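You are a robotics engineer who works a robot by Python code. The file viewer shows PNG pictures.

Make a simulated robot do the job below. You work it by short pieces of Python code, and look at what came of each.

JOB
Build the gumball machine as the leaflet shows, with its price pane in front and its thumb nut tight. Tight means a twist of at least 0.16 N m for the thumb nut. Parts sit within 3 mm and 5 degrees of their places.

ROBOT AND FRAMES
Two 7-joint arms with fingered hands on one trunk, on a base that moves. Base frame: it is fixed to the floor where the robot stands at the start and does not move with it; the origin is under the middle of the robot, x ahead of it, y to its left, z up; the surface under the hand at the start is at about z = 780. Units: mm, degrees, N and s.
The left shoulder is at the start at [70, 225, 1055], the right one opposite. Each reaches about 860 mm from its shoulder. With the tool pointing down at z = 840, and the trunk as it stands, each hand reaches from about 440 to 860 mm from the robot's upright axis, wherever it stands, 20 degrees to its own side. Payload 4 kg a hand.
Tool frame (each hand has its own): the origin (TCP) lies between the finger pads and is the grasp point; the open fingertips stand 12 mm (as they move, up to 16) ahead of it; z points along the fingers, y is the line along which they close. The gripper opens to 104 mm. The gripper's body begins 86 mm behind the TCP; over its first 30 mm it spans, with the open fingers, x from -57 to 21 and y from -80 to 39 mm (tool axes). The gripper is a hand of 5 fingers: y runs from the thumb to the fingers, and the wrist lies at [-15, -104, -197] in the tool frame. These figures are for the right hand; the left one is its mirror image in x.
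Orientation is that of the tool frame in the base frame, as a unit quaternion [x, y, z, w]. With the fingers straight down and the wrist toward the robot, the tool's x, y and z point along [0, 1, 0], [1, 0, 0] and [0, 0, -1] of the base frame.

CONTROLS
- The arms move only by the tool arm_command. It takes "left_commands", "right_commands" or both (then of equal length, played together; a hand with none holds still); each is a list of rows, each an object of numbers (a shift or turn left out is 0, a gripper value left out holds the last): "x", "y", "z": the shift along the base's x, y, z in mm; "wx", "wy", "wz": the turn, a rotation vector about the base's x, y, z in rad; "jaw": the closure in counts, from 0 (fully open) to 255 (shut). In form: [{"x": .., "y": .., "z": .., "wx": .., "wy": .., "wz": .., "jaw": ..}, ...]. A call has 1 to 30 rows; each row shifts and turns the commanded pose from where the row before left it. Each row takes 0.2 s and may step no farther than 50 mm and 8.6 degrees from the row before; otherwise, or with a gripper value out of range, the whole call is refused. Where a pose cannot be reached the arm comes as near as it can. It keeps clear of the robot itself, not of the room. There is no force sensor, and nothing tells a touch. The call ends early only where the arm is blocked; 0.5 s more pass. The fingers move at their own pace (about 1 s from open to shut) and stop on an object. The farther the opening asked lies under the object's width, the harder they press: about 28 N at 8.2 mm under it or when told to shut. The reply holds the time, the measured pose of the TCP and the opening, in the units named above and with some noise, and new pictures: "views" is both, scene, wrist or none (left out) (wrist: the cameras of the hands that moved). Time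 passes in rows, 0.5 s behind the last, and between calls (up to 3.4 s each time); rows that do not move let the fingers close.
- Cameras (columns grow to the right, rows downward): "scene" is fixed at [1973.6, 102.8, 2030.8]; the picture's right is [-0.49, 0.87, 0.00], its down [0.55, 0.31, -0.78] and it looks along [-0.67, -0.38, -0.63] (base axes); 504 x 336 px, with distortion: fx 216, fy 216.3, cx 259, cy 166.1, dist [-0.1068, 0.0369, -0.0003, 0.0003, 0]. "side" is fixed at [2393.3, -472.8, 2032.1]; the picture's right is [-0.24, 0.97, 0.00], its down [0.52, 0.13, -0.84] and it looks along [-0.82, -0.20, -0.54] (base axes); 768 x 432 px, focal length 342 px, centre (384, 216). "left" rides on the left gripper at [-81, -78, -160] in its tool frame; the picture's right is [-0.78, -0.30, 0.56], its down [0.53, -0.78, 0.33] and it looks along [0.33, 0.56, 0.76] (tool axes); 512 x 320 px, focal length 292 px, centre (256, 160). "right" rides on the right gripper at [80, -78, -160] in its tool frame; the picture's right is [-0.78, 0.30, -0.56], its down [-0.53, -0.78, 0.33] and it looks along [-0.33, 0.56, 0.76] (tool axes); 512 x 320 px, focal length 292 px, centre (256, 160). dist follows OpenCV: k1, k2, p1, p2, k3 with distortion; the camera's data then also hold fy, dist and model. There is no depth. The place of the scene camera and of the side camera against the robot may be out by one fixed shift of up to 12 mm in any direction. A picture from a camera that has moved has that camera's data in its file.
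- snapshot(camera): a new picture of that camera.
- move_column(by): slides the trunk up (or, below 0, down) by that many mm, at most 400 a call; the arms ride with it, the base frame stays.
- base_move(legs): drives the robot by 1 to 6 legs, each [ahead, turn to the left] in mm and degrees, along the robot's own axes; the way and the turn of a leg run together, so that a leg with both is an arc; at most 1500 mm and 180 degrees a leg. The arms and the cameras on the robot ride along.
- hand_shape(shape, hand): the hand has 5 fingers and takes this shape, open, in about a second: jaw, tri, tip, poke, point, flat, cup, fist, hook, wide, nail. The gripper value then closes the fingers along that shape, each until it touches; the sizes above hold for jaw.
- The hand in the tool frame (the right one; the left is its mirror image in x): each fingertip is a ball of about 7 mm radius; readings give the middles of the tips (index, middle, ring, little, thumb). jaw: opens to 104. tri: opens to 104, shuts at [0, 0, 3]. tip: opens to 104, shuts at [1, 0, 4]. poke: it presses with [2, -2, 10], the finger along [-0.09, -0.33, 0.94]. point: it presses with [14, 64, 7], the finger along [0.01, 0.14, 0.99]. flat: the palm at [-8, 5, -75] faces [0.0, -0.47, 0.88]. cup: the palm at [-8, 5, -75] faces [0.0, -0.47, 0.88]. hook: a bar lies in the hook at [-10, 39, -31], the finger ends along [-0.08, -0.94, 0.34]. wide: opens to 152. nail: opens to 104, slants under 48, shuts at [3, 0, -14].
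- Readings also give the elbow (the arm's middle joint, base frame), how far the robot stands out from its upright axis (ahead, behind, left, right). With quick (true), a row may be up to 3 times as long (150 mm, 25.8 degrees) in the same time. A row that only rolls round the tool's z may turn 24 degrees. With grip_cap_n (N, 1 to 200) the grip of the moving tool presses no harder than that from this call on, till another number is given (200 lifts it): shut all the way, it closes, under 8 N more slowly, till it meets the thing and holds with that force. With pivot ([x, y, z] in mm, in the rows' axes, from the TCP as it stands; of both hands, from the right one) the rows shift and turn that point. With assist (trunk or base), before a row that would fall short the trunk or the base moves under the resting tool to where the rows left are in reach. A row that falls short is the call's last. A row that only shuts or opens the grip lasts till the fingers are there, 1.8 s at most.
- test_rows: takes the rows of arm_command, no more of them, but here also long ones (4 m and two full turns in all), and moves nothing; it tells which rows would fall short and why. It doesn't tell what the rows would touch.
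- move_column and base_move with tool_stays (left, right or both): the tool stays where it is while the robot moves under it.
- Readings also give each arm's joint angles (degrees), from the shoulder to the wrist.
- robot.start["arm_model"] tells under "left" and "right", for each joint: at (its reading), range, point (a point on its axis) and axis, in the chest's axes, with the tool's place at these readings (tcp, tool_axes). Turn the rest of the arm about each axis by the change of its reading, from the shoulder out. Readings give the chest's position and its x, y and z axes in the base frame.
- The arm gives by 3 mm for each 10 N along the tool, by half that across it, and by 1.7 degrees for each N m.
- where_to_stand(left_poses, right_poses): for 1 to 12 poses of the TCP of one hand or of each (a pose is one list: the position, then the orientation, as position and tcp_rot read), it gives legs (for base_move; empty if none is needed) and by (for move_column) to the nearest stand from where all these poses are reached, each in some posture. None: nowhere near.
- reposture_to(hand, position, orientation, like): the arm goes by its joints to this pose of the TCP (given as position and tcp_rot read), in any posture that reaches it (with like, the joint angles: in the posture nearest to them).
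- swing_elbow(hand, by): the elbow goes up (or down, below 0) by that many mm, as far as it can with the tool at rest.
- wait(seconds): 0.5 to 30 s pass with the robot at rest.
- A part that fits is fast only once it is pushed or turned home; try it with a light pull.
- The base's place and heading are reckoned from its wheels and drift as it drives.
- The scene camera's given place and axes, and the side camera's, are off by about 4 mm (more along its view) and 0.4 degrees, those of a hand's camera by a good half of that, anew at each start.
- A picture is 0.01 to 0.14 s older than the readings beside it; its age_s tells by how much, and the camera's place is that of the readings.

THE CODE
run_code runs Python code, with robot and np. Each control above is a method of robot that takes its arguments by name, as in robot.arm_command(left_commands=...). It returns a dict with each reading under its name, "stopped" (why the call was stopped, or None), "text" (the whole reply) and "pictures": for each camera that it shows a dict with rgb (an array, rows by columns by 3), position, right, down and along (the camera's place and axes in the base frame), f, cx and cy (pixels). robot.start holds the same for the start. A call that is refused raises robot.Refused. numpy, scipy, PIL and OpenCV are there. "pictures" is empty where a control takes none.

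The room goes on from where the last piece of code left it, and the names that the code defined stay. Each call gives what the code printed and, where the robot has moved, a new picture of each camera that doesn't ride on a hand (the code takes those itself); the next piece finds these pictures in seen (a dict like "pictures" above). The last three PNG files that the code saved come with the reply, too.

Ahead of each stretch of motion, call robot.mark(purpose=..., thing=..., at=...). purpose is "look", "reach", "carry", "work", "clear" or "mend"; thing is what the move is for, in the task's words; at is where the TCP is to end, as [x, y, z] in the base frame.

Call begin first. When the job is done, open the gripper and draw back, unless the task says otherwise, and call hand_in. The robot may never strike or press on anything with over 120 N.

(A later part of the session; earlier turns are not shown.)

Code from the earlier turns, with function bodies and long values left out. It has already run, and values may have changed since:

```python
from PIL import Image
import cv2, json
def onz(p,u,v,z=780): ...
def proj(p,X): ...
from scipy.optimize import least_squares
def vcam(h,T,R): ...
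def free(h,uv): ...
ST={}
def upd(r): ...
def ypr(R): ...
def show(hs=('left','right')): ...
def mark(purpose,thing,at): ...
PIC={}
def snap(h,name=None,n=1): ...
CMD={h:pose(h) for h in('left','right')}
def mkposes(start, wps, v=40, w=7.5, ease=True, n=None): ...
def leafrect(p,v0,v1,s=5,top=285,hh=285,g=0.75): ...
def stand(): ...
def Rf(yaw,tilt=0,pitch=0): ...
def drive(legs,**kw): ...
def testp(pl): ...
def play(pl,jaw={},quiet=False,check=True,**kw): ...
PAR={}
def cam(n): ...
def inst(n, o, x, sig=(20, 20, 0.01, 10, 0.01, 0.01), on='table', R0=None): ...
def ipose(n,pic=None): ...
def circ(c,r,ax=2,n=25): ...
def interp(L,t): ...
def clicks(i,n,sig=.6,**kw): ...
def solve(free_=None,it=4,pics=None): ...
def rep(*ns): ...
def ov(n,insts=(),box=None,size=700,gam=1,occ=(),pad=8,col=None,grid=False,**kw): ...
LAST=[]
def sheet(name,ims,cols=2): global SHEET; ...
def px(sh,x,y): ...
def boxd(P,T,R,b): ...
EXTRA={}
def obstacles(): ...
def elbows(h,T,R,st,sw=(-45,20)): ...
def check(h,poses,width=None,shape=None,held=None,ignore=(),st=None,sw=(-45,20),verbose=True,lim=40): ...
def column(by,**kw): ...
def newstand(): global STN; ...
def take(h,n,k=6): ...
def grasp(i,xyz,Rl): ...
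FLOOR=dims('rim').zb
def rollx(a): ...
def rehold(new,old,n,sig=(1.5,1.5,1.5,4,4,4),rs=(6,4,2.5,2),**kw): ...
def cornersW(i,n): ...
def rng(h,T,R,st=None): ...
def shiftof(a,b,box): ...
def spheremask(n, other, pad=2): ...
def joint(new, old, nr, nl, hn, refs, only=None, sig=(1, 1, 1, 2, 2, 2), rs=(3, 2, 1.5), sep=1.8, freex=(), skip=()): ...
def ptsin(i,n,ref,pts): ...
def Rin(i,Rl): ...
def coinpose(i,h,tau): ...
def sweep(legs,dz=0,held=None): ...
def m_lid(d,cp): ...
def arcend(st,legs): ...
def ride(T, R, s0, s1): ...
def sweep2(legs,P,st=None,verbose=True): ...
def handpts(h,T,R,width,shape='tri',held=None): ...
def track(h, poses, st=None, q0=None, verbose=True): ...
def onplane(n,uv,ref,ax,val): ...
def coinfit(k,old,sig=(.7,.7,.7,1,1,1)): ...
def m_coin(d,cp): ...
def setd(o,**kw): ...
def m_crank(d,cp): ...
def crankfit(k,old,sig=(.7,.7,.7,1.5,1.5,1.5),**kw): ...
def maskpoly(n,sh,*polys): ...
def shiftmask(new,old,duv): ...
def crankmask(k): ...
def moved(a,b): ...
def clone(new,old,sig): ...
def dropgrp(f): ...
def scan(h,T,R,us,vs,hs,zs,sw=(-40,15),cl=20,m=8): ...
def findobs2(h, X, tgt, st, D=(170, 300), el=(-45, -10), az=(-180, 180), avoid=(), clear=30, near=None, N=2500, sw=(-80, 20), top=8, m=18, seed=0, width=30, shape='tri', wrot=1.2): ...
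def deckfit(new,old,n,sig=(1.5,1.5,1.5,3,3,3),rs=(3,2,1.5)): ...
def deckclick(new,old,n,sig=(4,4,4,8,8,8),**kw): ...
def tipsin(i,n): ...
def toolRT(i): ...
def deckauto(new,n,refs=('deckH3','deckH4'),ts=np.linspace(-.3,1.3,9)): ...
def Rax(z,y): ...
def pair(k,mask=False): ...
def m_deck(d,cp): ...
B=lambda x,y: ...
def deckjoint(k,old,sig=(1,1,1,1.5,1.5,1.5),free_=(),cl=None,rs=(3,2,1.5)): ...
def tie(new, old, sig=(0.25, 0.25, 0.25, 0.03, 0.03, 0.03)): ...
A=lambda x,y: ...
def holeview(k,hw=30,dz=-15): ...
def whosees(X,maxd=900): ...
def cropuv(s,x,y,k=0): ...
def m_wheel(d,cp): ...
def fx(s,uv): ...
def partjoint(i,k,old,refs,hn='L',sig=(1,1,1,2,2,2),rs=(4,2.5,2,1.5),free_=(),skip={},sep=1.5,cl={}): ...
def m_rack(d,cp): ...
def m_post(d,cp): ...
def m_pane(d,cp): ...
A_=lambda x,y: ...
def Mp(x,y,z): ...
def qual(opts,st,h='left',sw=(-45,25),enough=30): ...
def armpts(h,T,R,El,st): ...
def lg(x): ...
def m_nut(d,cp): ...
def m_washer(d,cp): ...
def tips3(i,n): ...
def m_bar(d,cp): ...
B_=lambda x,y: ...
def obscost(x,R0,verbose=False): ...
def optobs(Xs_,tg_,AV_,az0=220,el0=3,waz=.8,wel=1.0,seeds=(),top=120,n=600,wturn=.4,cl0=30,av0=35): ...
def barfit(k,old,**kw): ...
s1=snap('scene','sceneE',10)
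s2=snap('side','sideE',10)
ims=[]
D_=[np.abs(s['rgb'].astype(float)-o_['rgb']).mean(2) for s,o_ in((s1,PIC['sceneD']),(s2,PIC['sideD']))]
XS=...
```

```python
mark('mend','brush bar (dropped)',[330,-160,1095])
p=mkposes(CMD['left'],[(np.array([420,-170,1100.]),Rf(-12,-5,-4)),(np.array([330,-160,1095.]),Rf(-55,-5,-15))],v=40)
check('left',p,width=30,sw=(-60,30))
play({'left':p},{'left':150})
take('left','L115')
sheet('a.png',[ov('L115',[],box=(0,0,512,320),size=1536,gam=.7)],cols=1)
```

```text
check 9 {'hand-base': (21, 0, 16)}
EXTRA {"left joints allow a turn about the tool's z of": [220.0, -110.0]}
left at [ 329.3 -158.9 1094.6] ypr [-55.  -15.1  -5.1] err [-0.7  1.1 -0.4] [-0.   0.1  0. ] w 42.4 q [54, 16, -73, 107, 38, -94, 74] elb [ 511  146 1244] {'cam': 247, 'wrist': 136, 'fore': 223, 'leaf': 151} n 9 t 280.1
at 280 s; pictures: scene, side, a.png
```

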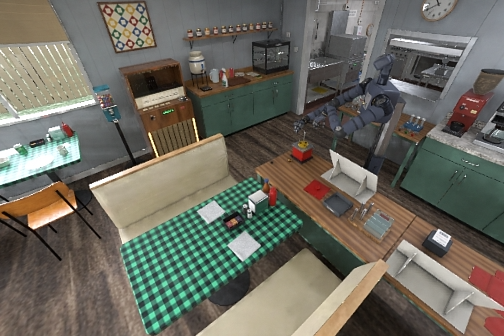

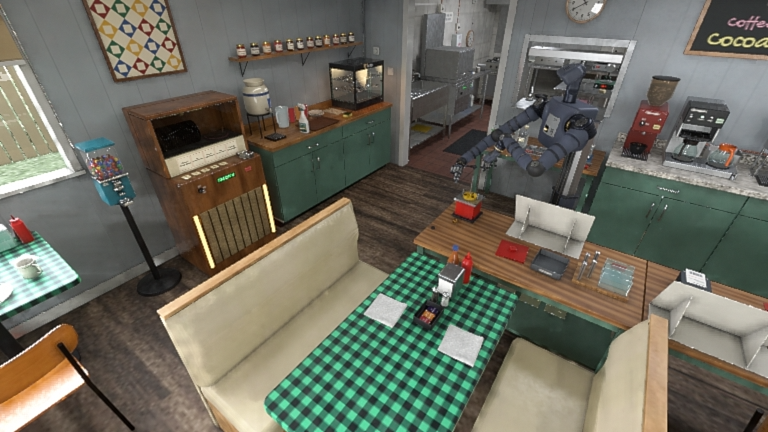

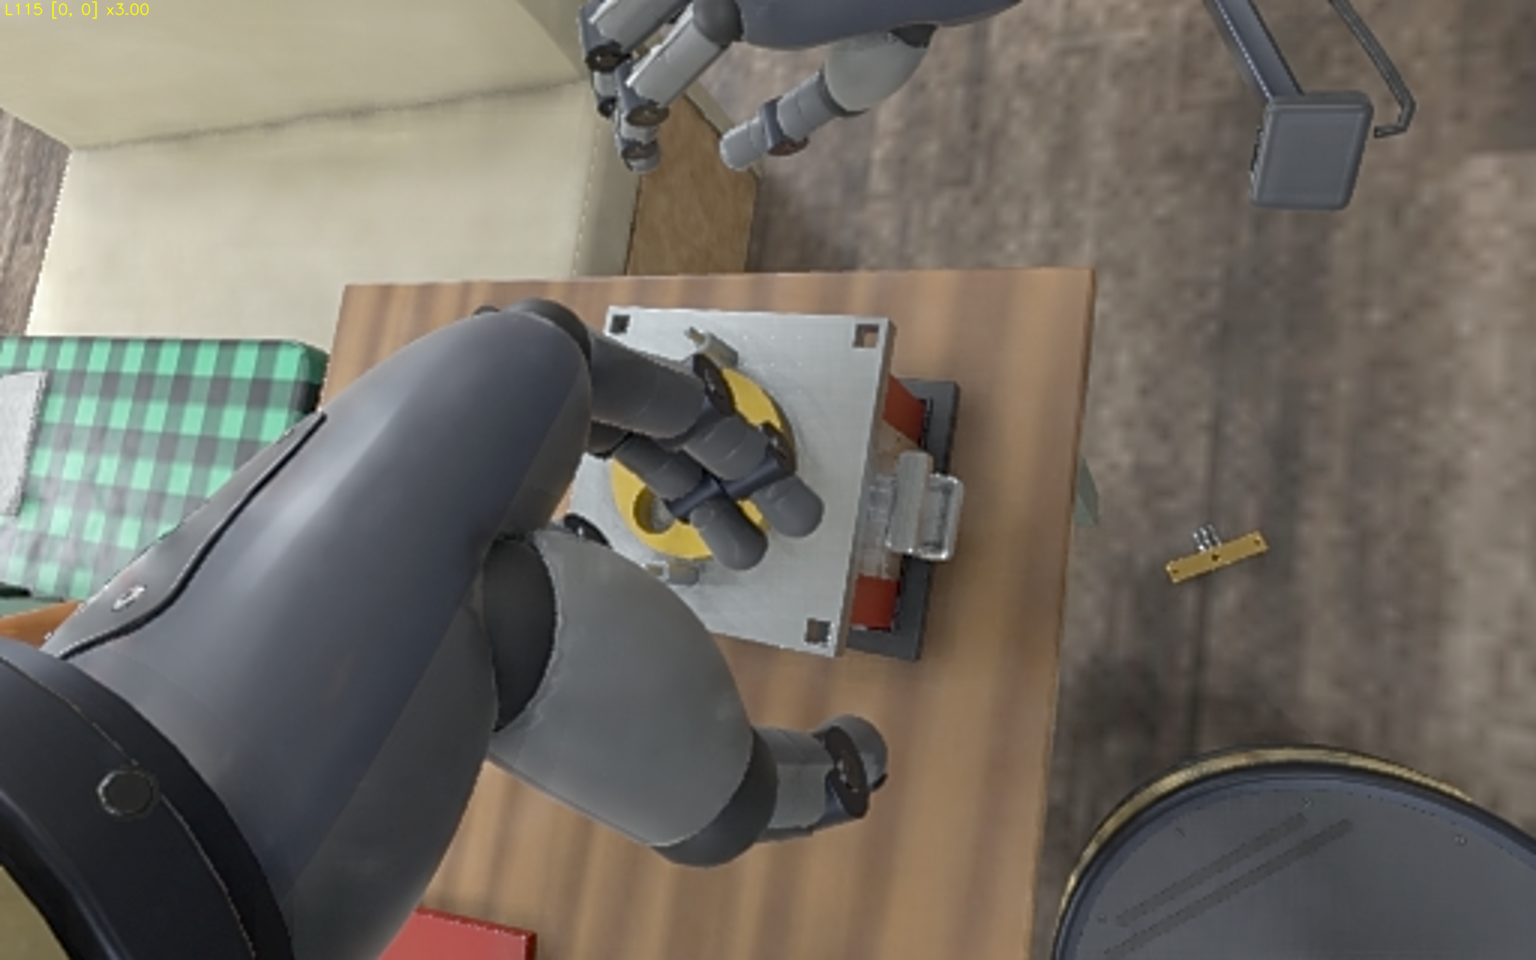

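```python
c=cam('L115');print(FLOOR)
pts=[onz(c,(x+.5)/3-.5,(y+.5)/3-.5,z=8) for x,y in[(1174,571),(1259,541),(1215,557),(1203,528)]];print(np.round(pts),np.linalg.norm(pts[0]-pts[1]))
print('base rim',[onz(c,x/3,y/3,z=z).round() for x,y in[(1055,950),(1090,850),(1180,770),(1290,745),(1400,765),(1480,803)] for z in(200,)])
print('leg',onz(c,1098/3,522/3,z=0).round())
sheet('a.png',[ov('L115',[],box=(383,160,429,206),size=690,gam=.8),ov('R112',['bar112'],box=(150,0,230,60),size=690,gam=.8),ov('R113',[],box=(150,0,230,60),size=690,gam=.8),ov('L107',[],box=(290,170,370,260),size=690,gam=.7)],cols=2)
Image.fromarray(leafrect(PIC['leaf1'],130,240,14,190,100)).save('b.png')
```

```text
15.495188152218905
[[ 245. -260.    8.]
 [ 151. -311.    8.]
 [ 199. -284.    8.]
 [ 216. -320.    8.]] 106.97718840737221
base rim [array([329., 183., 200.]), array([303.,  70., 200.]), array([222., -34., 200.]), array([123., -81., 200.]), array([ 29., -82., 200.]), array([-35., -60., 200.])]
leg [ 344. -314.    0.]
at 280 s; pictures: a.png, b.png
```

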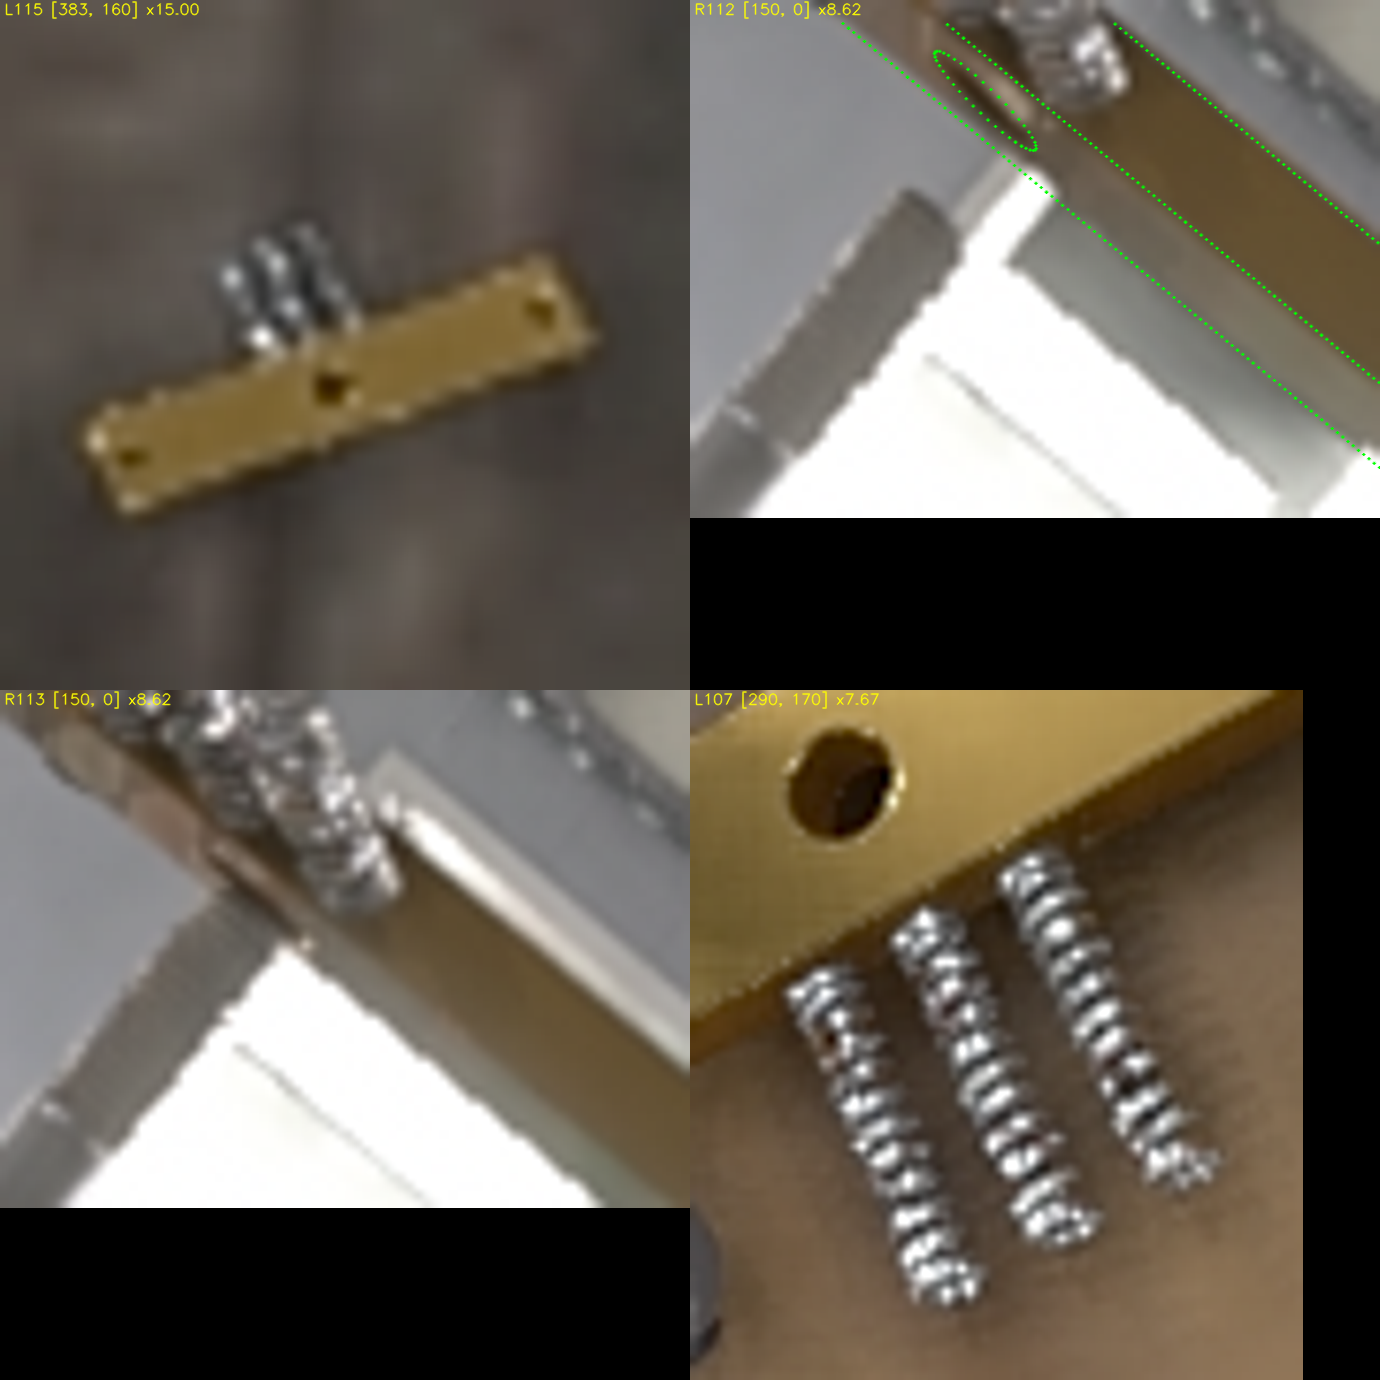

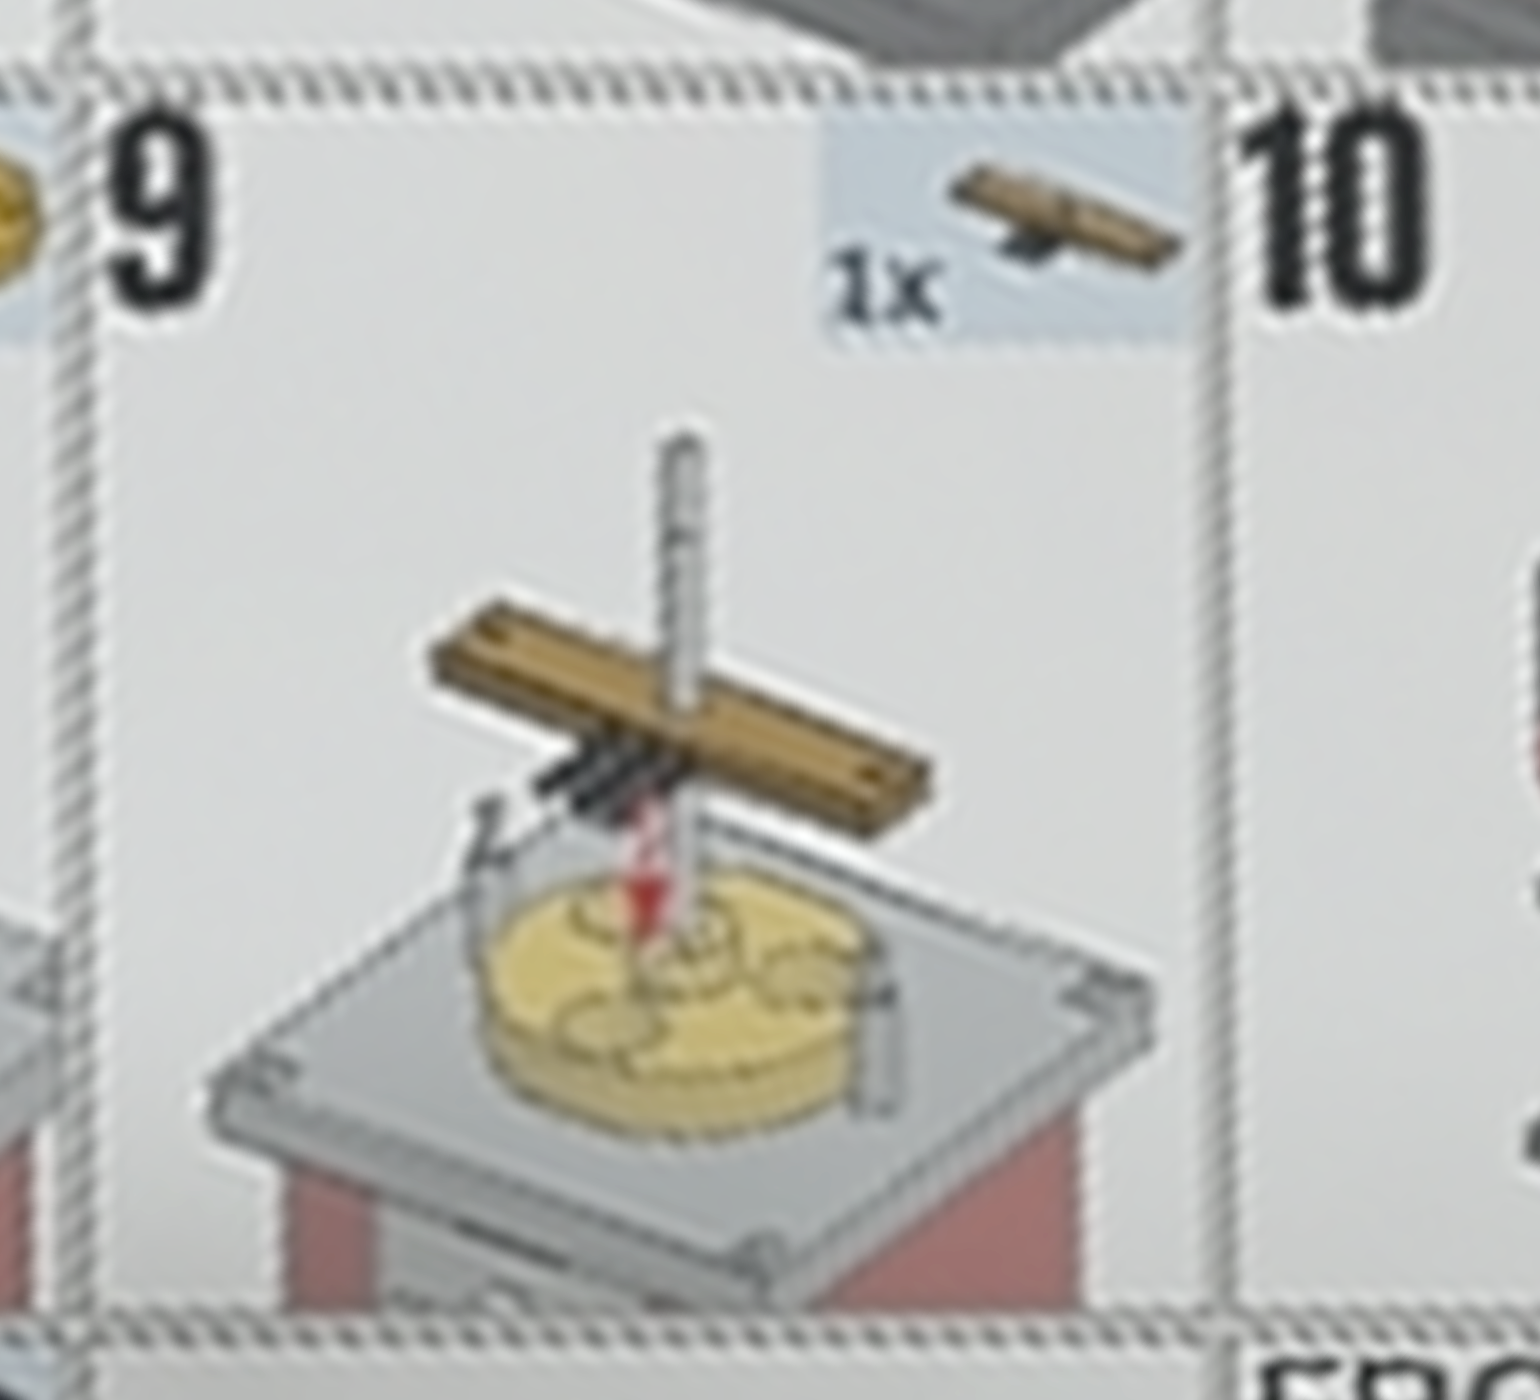

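```python
def m_springs(z,r=2.9):
    e={}
    for k,y in(('L',10),('M',0),('R',-10)): e['b'+k]=circ((-12,y,z),r,ax=0,n=13);e['e'+k]=circ((-40.5,y,z),r,ax=0,n=13)
    return e
def drawspr(n,i,z,box,size=520,gam=.75,flip=False):
    im=ov(n,[],box=box,size=size,gam=gam);bx,s=LAST[-1];T,R=ipose(i,n);c=cam(n)
    E=m_springs(z);E.update({'t':[(-12,-25,0),(-12,25,0)],'b':[(-12,-25,-8),(-12,25,-8)]})
    for k,L in E.items():
        P=interp(np.array(L,float),np.linspace(0,len(L)-1,26));
        for q in (proj(c,P@R.T+T)-bx[:2]+.5)*s-.5: cv2.circle(im,(int(q[0]*4),int(q[1]*4)),4,(0,255,0),-1,cv2.LINE_AA,2)
    cv2.putText(im,'z=%.1f'%z,(4,34),0,.6,(255,255,0),1,cv2.LINE_AA);return im
sheet('a.png',[drawspr(n,i,z,b) for n,i,b in(('R113','bar113',(160,0,210,40)),('R112','bar112',(165,0,215,30)),('L110','barH',(295,185,370,260))) for z in(-3,-4,-5)],cols=3)
```

```text
at 280 s; pictures: a.png
```

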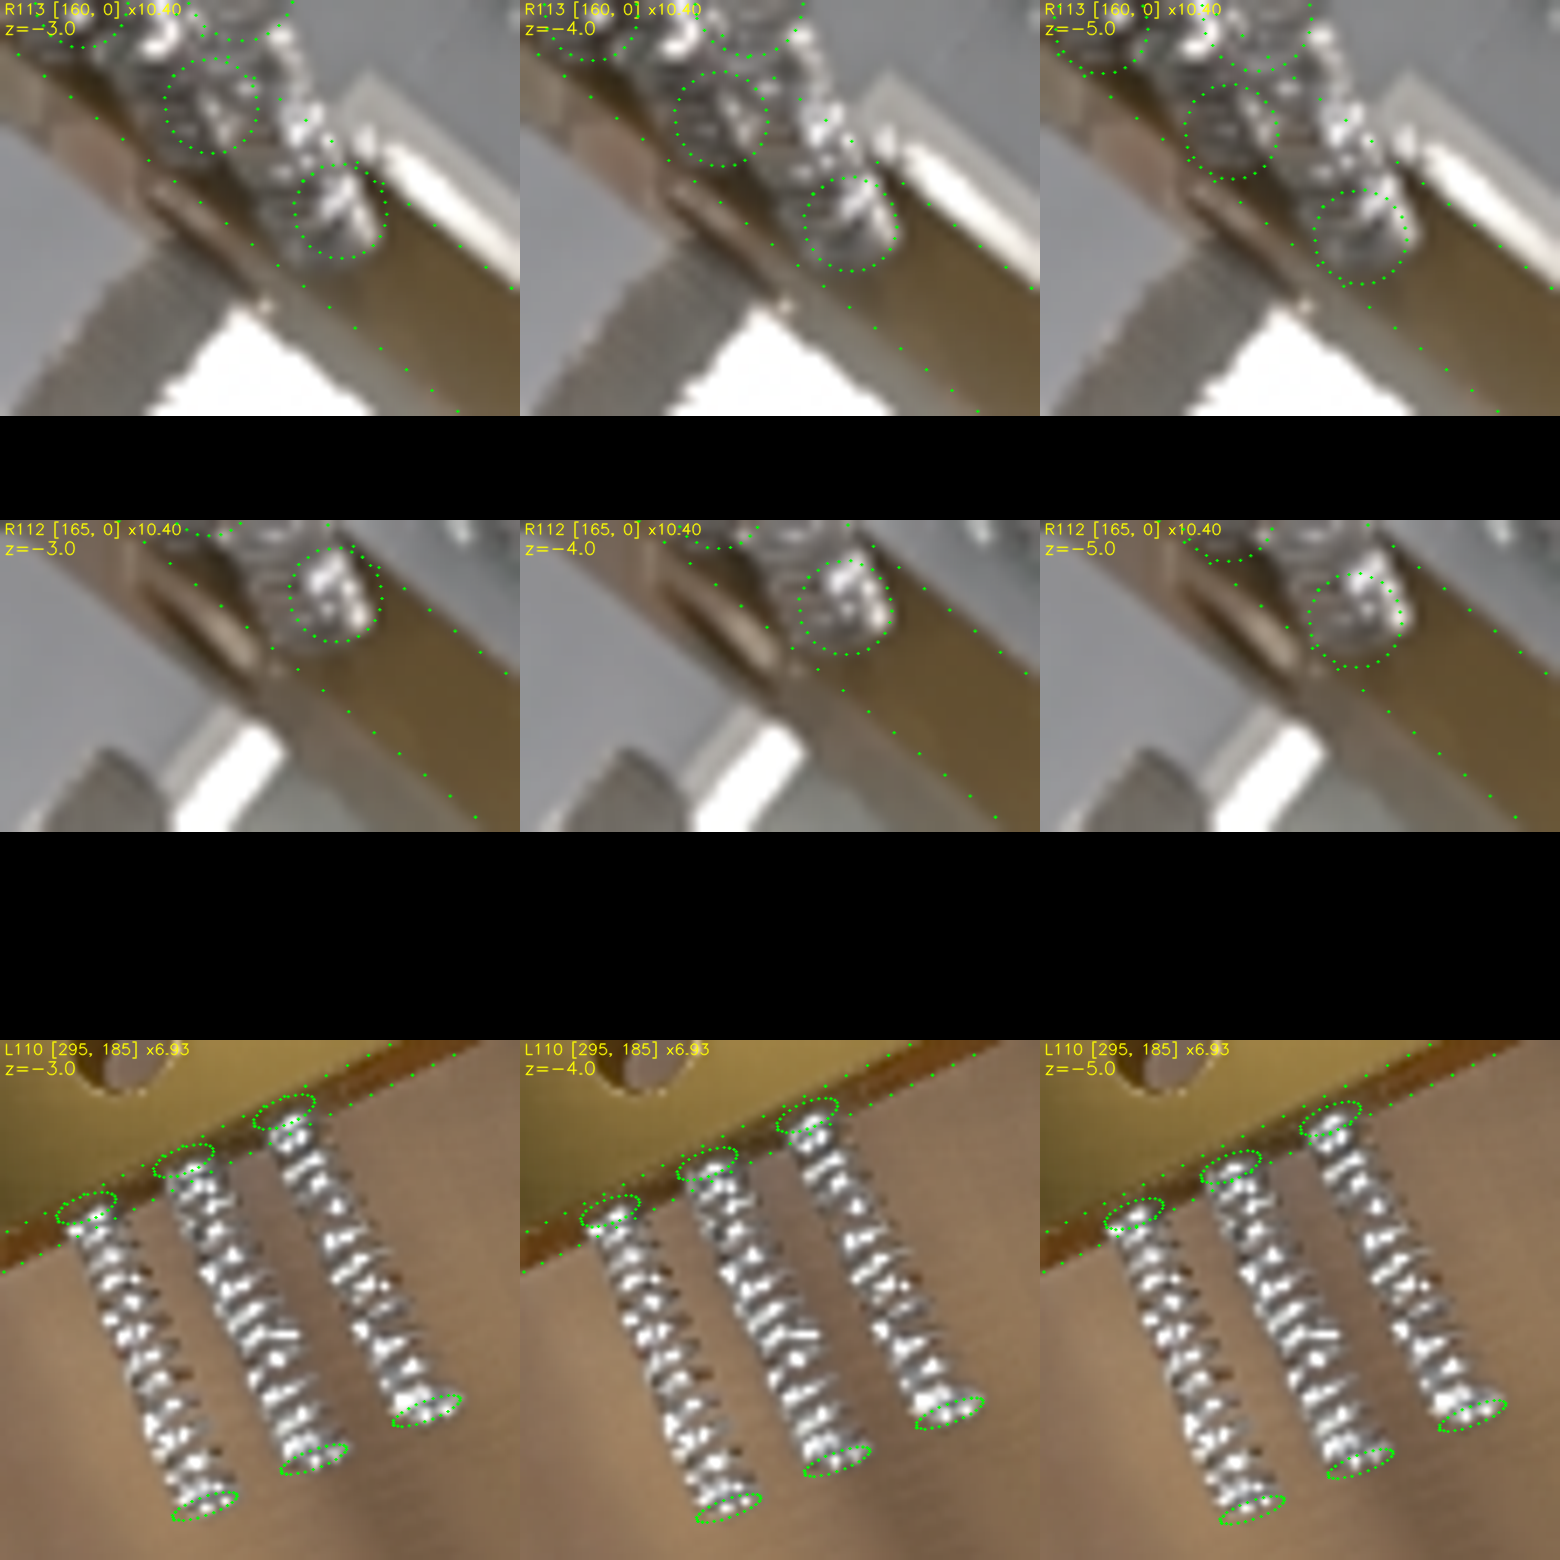

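```python
inst('barF','bar',[199,-284,8-PAR['table']['x'][0],118.5,0,0],(10,10,4,4,.3,.3));print(ipose('barF')[0])
clicks('barF','L115',hole=px('a',0,0) if False else ((1215+.5)/3-.5,(557+.5)/3-.5),hL=((1259+.5)/3-.5,(541+.5)/3-.5),hR=((1174+.5)/3-.5,(571+.5)/3-.5));solve(['p_barF'],it=3);rep('p_barF')
EXTRA['leg']=[(np.zeros(3),np.eye(3),(343,388,-360,-303,0,745))];EXTRA['apron']=[(np.zeros(3),np.eye(3),(340,880,-360,2000,620,745))]
OO=obstacles();s0=stand()
def qual2(h,T,R,st,sw=(-130,60)):
    e=elbows(h,np.array(T,float),R,st,sw)
    if e is None or not len(e[2]): return None
    Sh,W,El,Q,a,mg=e;i=mg.argmax();t=np.linspace(0,1,12)[:,None];P=np.vstack([W+(El[i]-W)*t,Sh+(El[i]-Sh)*t])
    return int(mg[i]),int(a[i]),int(min((boxd(P,*b)-50).min() for o in('table','leg','apron') for b in OO[o])),Q[i].round().astype(int).tolist()
for hd,d,hd2 in[(-130,330,-130),(-130,330,-100),(-130,330,-70),(-120,330,-120),(-140,330,-140),(-140,330,-90),(-130,420,-130),(-130,420,-80),(-120,450,-120)]:
    for z in(600,700):
        st=(s0[0]+d*np.cos(np.radians(hd)),s0[1]+d*np.sin(np.radians(hd)),hd2,z)
        print(np.round(st).astype(int),[qual2('left',*grasp('barF',[0,y,6],Rf(yw,0,0)),st) for y,yw in((25,0),(0,90),(-25,180))])
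```

```text
[ 199. -284.    8.]
p_barF [ 198.46 -285.06 -771.7   118.16    0.      0.  ] +- [1.21 1.38 3.97 1.61 0.3  0.3 ]
[-148  -58 -130  600] [(16, -124, 89, [24, 0, 127, 93, -50, -99, 123]), (15, -7, 26, [-50, -8, 61, 85, 84, -73, -118]), (3, -70, 160, [8, -20, 140, 99, 47, -70, -81])]
[-148  -58 -130  700] [(22, -111, 89, [11, 0, 118, 67, -37, -90, 141]), (24, -1, 26, [-41, 2, 53, 57, 91, -64, -133]), (12, 37, 160, [-53, -7, 29, 74, -112, -8, 159])]
[-148  -58 -100  600] [(40, 26, -11, [8, 66, -65, 93, 91, -61, -132]), (28, -37, 26, [-35, 5, 41, 96, 64, -79, -104]), (15, -14, 160, [-49, -7, 28, 109, 13, -25, 9])]
[-148  -58 -100  700] [(27, 22, 24, [8, 49, -65, 67, 91, -59, -145]), (36, -24, 26, [-30, 14, 27, 70, 75, -61, -115]), (28, 56, 85, [-37, 40, -30, 84, -49, -40, 127])]
[-148  -58  -70  600] [(37, 6, 26, [49, 35, -99, 75, 93, -75, -135]), (54, -24, 26, [-7, 40, -24, 90, 76, -57, -83]), (38, -37, 160, [-27, 31, -19, 106, -12, -42, 51])]
[-148  -58  -70  700] [(20, 0, 67, [37, 21, -90, 44, 88, -73, -151]), (61, -7, 26, [8, 38, -51, 63, 99, -40, -102]), (62, -6, 109, [-3, 40, -59, 81, -31, -37, 98])]
[-101  -91 -120  600] [(22, 52, -65, [-43, 64, -27, 102, 87, -44, -127]), (12, -7, 26, [-50, -11, 51, 97, 76, -70, -113]), None]
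[-101  -91 -120  700] [(31, 50, -19, [-24, 52, -44, 77, 92, -44, -140]), (21, 5, 26, [-44, 1, 38, 72, 87, -55, -126]), (12, 50, 160, [-53, -6, 19, 81, -88, -14, 129])]
[-189  -18 -140  600] [(13, -119, 89, [14, 13, 134, 80, -49, -101, 125]), (19, -14, 26, [-47, -4, 74, 68, 86, -79, -123]), (7, -71, 160, [-1, -13, 139, 89, 46, -67, -72])]
[-189  -18 -140  700] [(23, -96, 89, [-2, 11, 119, 50, -27, -91, 147]), (27, -15, 26, [-36, 10, 72, 32, 87, -73, -144]), (14, 29, 160, [-52, -6, 39, 63, 18, 8, 34])]
[-189  -18  -90  600] [(32, 7, 42, [22, 55, -65, 78, 88, -77, -140]), (43, 24, 26, [-22, 63, -27, 87, 117, -31, -99]), (39, 44, 99, [-18, 67, -53, 105, -26, -49, 121])]
[-189  -18  -90  700] [(17, 10, 73, [25, 39, -73, 49, 91, -70, -155]), (52, 6, 26, [-12, 43, -25, 60, 111, -42, -114]), (49, 32, 98, [-16, 49, -49, 80, -37, -37, 121])]
[-206 -127 -130  600] [(15, -106, 89, [12, 1, 130, 88, -43, -100, 118]), (15, -9, 26, [-48, -7, 73, 71, 84, -83, -132]), (5, -61, 160, [-6, -17, 138, 87, 54, -72, -83])]
[-206 -127 -130  700] [(24, -93, 89, [1, 2, 120, 62, -30, -88, 136]), (21, -4, 26, [-40, 6, 65, 37, 90, -73, -150]), (11, -59, 160, [-11, -11, 133, 60, 61, -58, -99])]
[-206 -127  -80  600] [(33, 21, 23, [32, 59, -88, 88, 88, -68, -138]), (42, 34, 26, [-23, 67, -34, 91, 122, -30, -110]), (37, 58, 100, [-28, 67, -48, 106, -38, -45, 122])]
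[-206 -127  -80  700] [(21, 23, 51, [28, 44, -90, 62, 92, -62, -151]), (50, 17, 26, [-14, 46, -31, 64, 114, -41, -121]), (43, 47, 106, [-23, 49, -47, 81, -50, -33, 125])]
[-161 -195 -120  600] [(12, -108, 89, [20, -11, 131, 100, -43, -93, 112]), (10, 5, 26, [-56, -11, 57, 84, 86, -75, -132]), None]
[-161 -195 -120  700] [(17, 54, 42, [-49, 34, -10, 75, 74, -53, -155]), (20, 10, 26, [-45, -1, 50, 56, 91, -66, -146]), (6, -59, 160, [-4, -15, 140, 66, 57, -67, -109])]
at 280 s; pictures: none, as the robot has not moved
```

```python
def worst(h,T,R,st,sw=(-70,30),dzs=(0,100,200,300,400)):
    e=elbows(h,np.array(T,float),R,st,sw)
    if e is None or not len(e[2]): return None
    Sh,W,El,Q,a,mg=e;t=np.linspace(0,1,12)[:,None,None];P=np.vstack([(W+(El-W)*t).reshape(-1,3),(Sh+(El-Sh)*t).reshape(-1,3)])
    return int(mg.max()),int(Q[0,3]),int(min((boxd(P+[0,0,dz],*b)-55).min() for dz in dzs for o in('table','leg','apron') for b in OO[o]))
for u,v in[(-150,-60),(-180,-60),(-180,-120),(-150,-120),(-210,-120),(-200,-180)]:
  for hd in(-90,-75,-60,-45):
    for z in(660,700):
        st=(u,v,hd,z);r=[worst('left',*grasp('barF',[0,y,6+dz],Rf(yw,0,0)),st,dzs=d) for y,yw,dz,d in((25,0,0,(0,)),(0,-90,90,(0,100,200,300,400)),(-25,180,0,(0,)))]
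        if all(r) and min(x[0] for x in r)>18 and r[1][2]>20: print(st,r)
```

```text
at 280 s; pictures: none, as the robot has not moved
```

```python
for u,v in[(-180,-60),(-180,-120),(-230,-120),(-230,-200)]:
  for hd in(-90,-75,-60,-45):
    for z in(620,680):
        st=(u,v,hd,z);r=[worst('left',*grasp('barF',[0,y,6+dz],Rf(yw,0,0)),st,dzs=d) for y,yw,dz,d in((25,0,0,(0,)),(0,-90,90,(0,100,200,300,400)),(-25,180,0,(0,)))]
        print(st,r)
```

```text
(-180, -60, -90, 620) [(33, 81, 10), (6, 116, -57), (24, 102, 126)]
(-180, -60, -90, 680) [(25, 65, 29), (14, 104, -36), (29, 87, 125)]
(-180, -60, -75, 620) [(31, 72, 24), (4, 109, -44), (43, 100, 105)]
(-180, -60, -75, 680) [(22, 54, 49), (10, 97, -22), (57, 86, 90)]
(-180, -60, -60, 620) [(25, 57, 53), (7, 99, -30), (47, 96, 100)]
(-180, -60, -60, 680) [(12, 33, 81), (12, 87, -11), (62, 81, 89)]
(-180, -60, -45, 620) [(12, 31, 82), (12, 88, -2), (55, 88, 99)]
(-180, -60, -45, 680) [None, (17, 75, 24), (53, 72, 97)]
(-180, -120, -90, 620) [(36, 89, 2), (12, 122, -53), (17, 102, 155)]
(-180, -120, -90, 680) [(28, 74, 14), (21, 109, -51), (22, 88, 155)]
(-180, -120, -75, 620) [(35, 82, 0), (9, 116, -58), (37, 103, 121)]
(-180, -120, -75, 680) [(27, 66, 20), (15, 104, -46), (41, 88, 119)]
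(-180, -120, -60, 620) [(30, 71, 26), (6, 108, -35), (43, 100, 103)]
(-180, -120, -60, 680) [(21, 53, 53), (12, 97, -22), (58, 85, 90)]
(-180, -120, -45, 620) [(22, 55, 62), (9, 99, -21), (49, 94, 100)]
(-180, -120, -45, 680) [(9, 29, 83), (15, 87, 0), (60, 79, 93)]
(-230, -120, -90, 620) [(26, 84, 40), (21, 119, -9), (21, 98, 155)]
(-230, -120, -90, 680) [(19, 68, 54), (26, 107, 5), (25, 83, 155)]
(-230, -120, -75, 620) [(27, 77, 37), (11, 114, -20), (30, 98, 155)]
(-230, -120, -75, 680) [(18, 60, 57), (20, 102, -1), (41, 84, 142)]
(-230, -120, -60, 620) [(22, 65, 57), (12, 106, -13), (47, 96, 128)]
(-230, -120, -60, 680) [(12, 45, 80), (17, 95, 2), (62, 81, 119)]
(-230, -120, -45, 620) [(13, 46, 81), (14, 96, 9), (54, 89, 123)]
(-230, -120, -45, 680) [None, (20, 84, 31), (61, 74, 121)]
(-230, -200, -90, 620) [(25, 91, 41), (18, 123, 12), (16, 95, 155)]
(-230, -200, -90, 680) [(18, 76, 60), (21, 111, 21), (21, 80, 155)]
(-230, -200, -75, 620) [(29, 87, 27), (22, 121, -23), (22, 98, 155)]
(-230, -200, -75, 680) [(22, 72, 41), (29, 109, -7), (27, 84, 155)]
(-230, -200, -60, 620) [(26, 79, 39), (14, 116, -23), (41, 98, 155)]
(-230, -200, -60, 680) [(19, 62, 58), (23, 104, -3), (51, 83, 155)]
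(-230, -200, -45, 620) [(20, 66, 62), (13, 108, -6), (49, 94, 141)]
(-230, -200, -45, 680) [(11, 47, 82), (20, 96, 15), (64, 79, 134)]
at 280 s; pictures: none, as the robot has not moved
```

```python
S11=stand();CMD11=dict(CMD)
goal=np.array([-222,-118,-75.])
def lg(x): return [[0,x[0]],[x[1],0],[70,x[2]]]
s0=stand();r_=least_squares(lambda x:np.array(arcend(s0,lg(x))[:3])-goal,[-88,350,60]);legs=np.round(lg(r_.x),0).tolist();print(legs)
assert sweep(legs)>25
mark('mend','brush bar (dropped)',[178,-295,12])
r=drive(legs);newstand()
print([sweep([[0,0]],dz=-d) for d in(200,400,600,790)])
take('left','L116');take('right','R116')
sheet('a.png',[ov('L116',['barF'],box=(0,0,512,320),size=1024,gam=.7),ov('R116',[],box=(0,0,512,320),size=1024,gam=.7)],cols=1)
```

```text
[[0.0, -89.0], [365.0, 0.0], [70.0, 62.0]]
sweep ends [-223. -117.] -75.3 {}
left [-202.61 -551.89 1094.7 ] ypr [-86.54 -14.91  -5.02] w 42.4 q [54.9, 16.2, -73.9, 107.5, 38.2, -93.5, 75.1] elb [ 108.28 -390.79 1246.5 ]
right [-206.96 -755.76 1004.  ] ypr [-12.08  52.55  -6.7 ] w 26.5 q [44.2, 22.2, -67.9, 38.1, -3.8, 53.8, 46.6] elb [-520.21 -459.86 1205.4 ]
t 289.2 chest [-243.17 -113.02 1428.8 ] head -79.8 stopped None
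sweep ends [-243. -113.] -79.8 {}
sweep ends [-243. -113.] -79.8 {}
sweep ends [-243. -113.] -79.8 {}
sweep ends [-243. -113.] -79.8 {}
[99, 99, 99, 99]
at 289 s; pictures: scene, side, a.png
```

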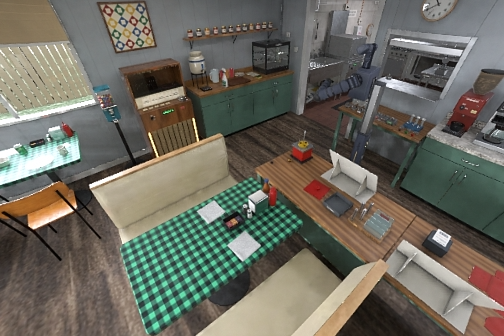

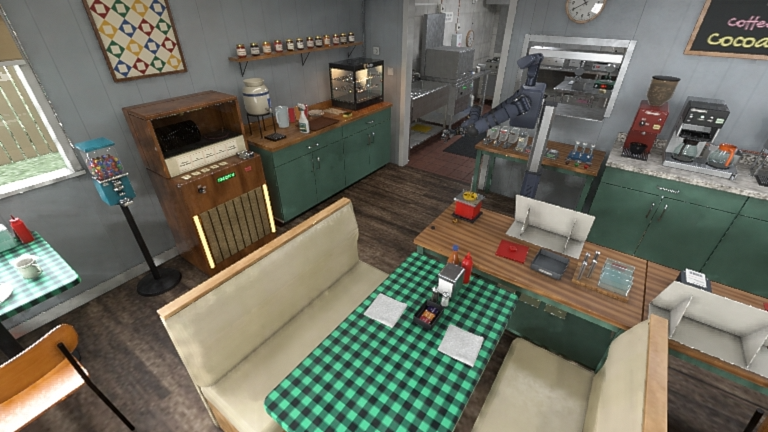

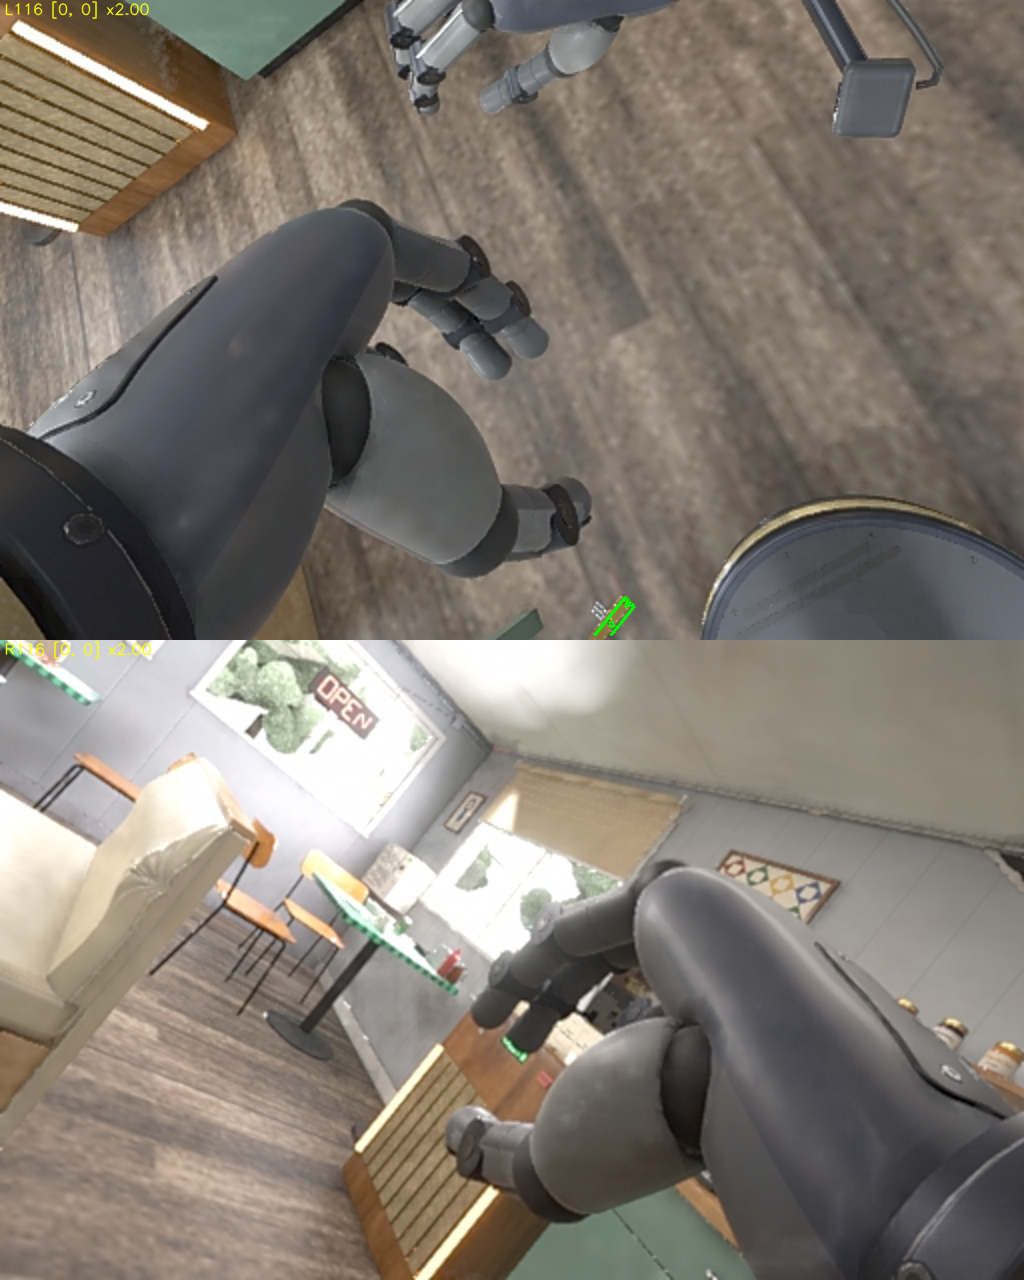

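```python
st=(*stand()[:3],629)
print([worst('left',*grasp('barF',[0,y,6+dz],Rf(yw,0,0)),st,dzs=(0,)) for y,yw,dz in((25,0,0),(0,-90,90),(-25,180,0))])
column(-400);column(-400)
upd(robot.hand_shape(shape='nail',hand='left'));show();print(ST['left_fingertips'])
Tl,Rl=grasp('barF',[10,0,105],Rf(-100,0,0))
p=mkposes(CMD['left'],[(np.array([0,-470,230.]),Rf(-40,0,-5)),(Tl,Rl)],v=45)
check('left',p,width=100,shape='nail',sw=(-70,30),lim=80)
for yw,y in((0,25),(180,-25)):
    q=mkposes(p[-1],[grasp('barF',[0,y,40],Rf(yw if yw==0 else -179,0,0)),grasp('barF',[0,y,4],Rf(yw,0,0))]);print(len(q),testp({'left':p+q}));check('left',q,width=50,shape='nail',sw=(-70,30),lim=80)
c=vcam('left',*p[-1]);T,R=ipose('barF');uv=proj(c,np.array([(0,0,0),(-40,0,0),(0,55,0),(0,-55,0)])@R.T+T);print(uv.round(),free('left',uv))
```

```text
[(23, 75, 47), (16, 113, 105), (28, 95, 155)]
left err [-0.3 -0.8 -0.2] right err [ 0.4 -0.3  0.6] chest [-243.1 -113.3 1028.2] None
left err [-1.   0.9  0.2] right err [-0.4  0.6 -0.1] chest [-241.9 -112.8  629.7] None
left [-203.43 -550.92  294.4 ] ypr [-86.54 -14.78  -5.12] w 98.8 q [55.0, 16.2, -74.0, 107.5, 38.3, -93.4, 75.1] elb [ 112.02 -393.92  448.3 ]
right [-207.2  -754.89  203.5 ] ypr [-12.12  52.46  -6.61] w 26.5 q [44.1, 22.3, -67.5, 38.3, -4.1, 53.7, 46.8] elb [-517.68 -456.25  406.7 ]
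t 300.9 chest [-241.85 -112.81  629.6 ] head -79.8 stopped None
[[-1.1, 58.0, 2.2], [9.1, -3.0, -45.6], [24.9, -6.8, -55.0], [35.8, -8.6, -61.2], [-0.3, -58.6, 1.6]]
check 15 {'arm-leg': (22, 10, ''), 'arm-apron': (48, 10, '')}
TEST: left hand would fall short: row 22, 23, 24, 25, 26, 27, 28, 29, 30 (row 22: joint 6, 7 at its end (1 is at the shoulder); short by 2.0 mm and 4.0 degrees; another posture of the arm reaches the last pose; with assist the robot looks for a place from which the rows are in reach)
left fingertips at the last pose, as now bent (base frame): [[45.0, -276.0, 10.0], [41.0, -339.0, 57.0], [26.0, -344.0, 67.0], [15.0, -347.0, 73.0], [56.0, -393.0, 10.0]]
16 False
check 16 {'arm-leg': (29, 7, ''), 'arm-apron': (57, 3, ''), 'hand-leg': (27, 15, 14)}
13 True
check 13 {'arm-apron': (64, 1, ''), 'hand-leg': (72, 12, 9)}
[[336. 224.]
 [370. 197.]
 [376. 279.]
 [304. 182.]] [ 63.8  107.8   40.    55.76]
at 301 s; pictures: scene, side
```

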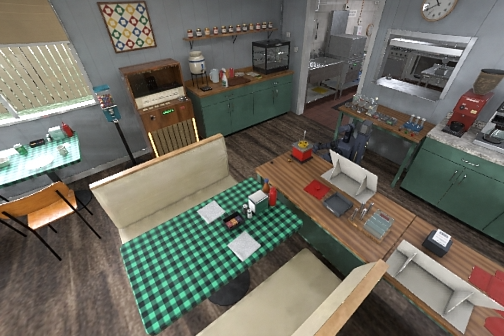

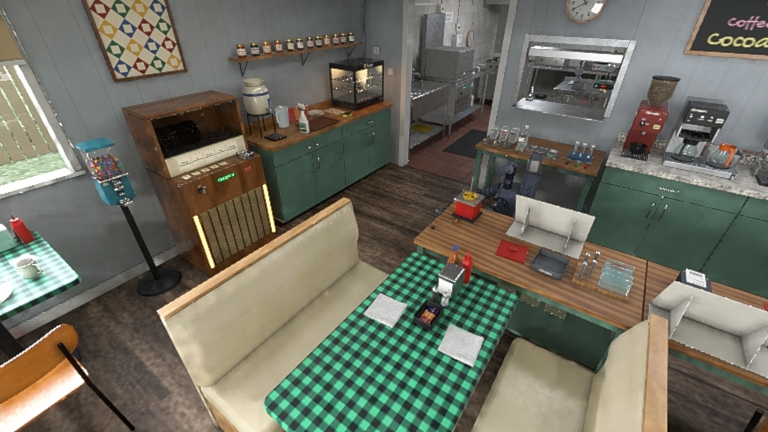

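```python
Tl=np.array([190,-290,85.]);Rl=Rf(-90,0,0)
p=mkposes(CMD['left'],[(np.array([10,-420,190.]),Rf(-88,0,-7)),(Tl,Rl)],v=45)
check('left',p,width=60,shape='nail',sw=(-70,30),lim=80)
c=vcam('left',*p[-1]);T,R=ipose('barF');uv=proj(c,np.array([(0,0,0),(-40,0,0),(0,55,0),(0,-55,0)])@R.T+T);print(uv.round(),free('left',uv))
assert free('left',uv)[1]>10
play({'left':p},{'left':165})
take('left','L117',8);print(ST['left_fingertips'])
sheet('a.png',[ov('L117',['barF'],box=(200,60,460,320),size=800,gam=.8),ov('L117',[],box=(200,60,460,320),size=800,gam=.8)],cols=2)
```

```text
check 13 {'arm-leg': (12, 6, ''), 'arm-apron': (25, 6, ''), 'arm-table': (75, 5, '')}
[[303. 242.]
 [272. 216.]
 [339. 188.]
 [268. 294.]] [30.18 28.17 87.88  0.  ]
EXTRA {"left joints allow a turn about the tool's z of": [20.0, -160.0]}
left at [ 192.5 -293.3   86.8] ypr [-90.   -0.1  -0. ] err [ 2.5 -3.3  1.8] [ 0.1  0.  -0. ] w 37.9 q [6, 81, -81, 108, -50, -29, 124] elb [312 -95 557] {'cam': 524, 'wrist': 507, 'fore': 236, 'leaf': 224} n 13 t 303.9
[[-1.6, 26.0, -14.1], [8.9, -4.1, -47.3], [24.9, -6.8, -55.0], [35.8, -8.6, -61.2], [-1.2, -26.2, -15.4]]
at 304 s; pictures: scene, side, a.png
```

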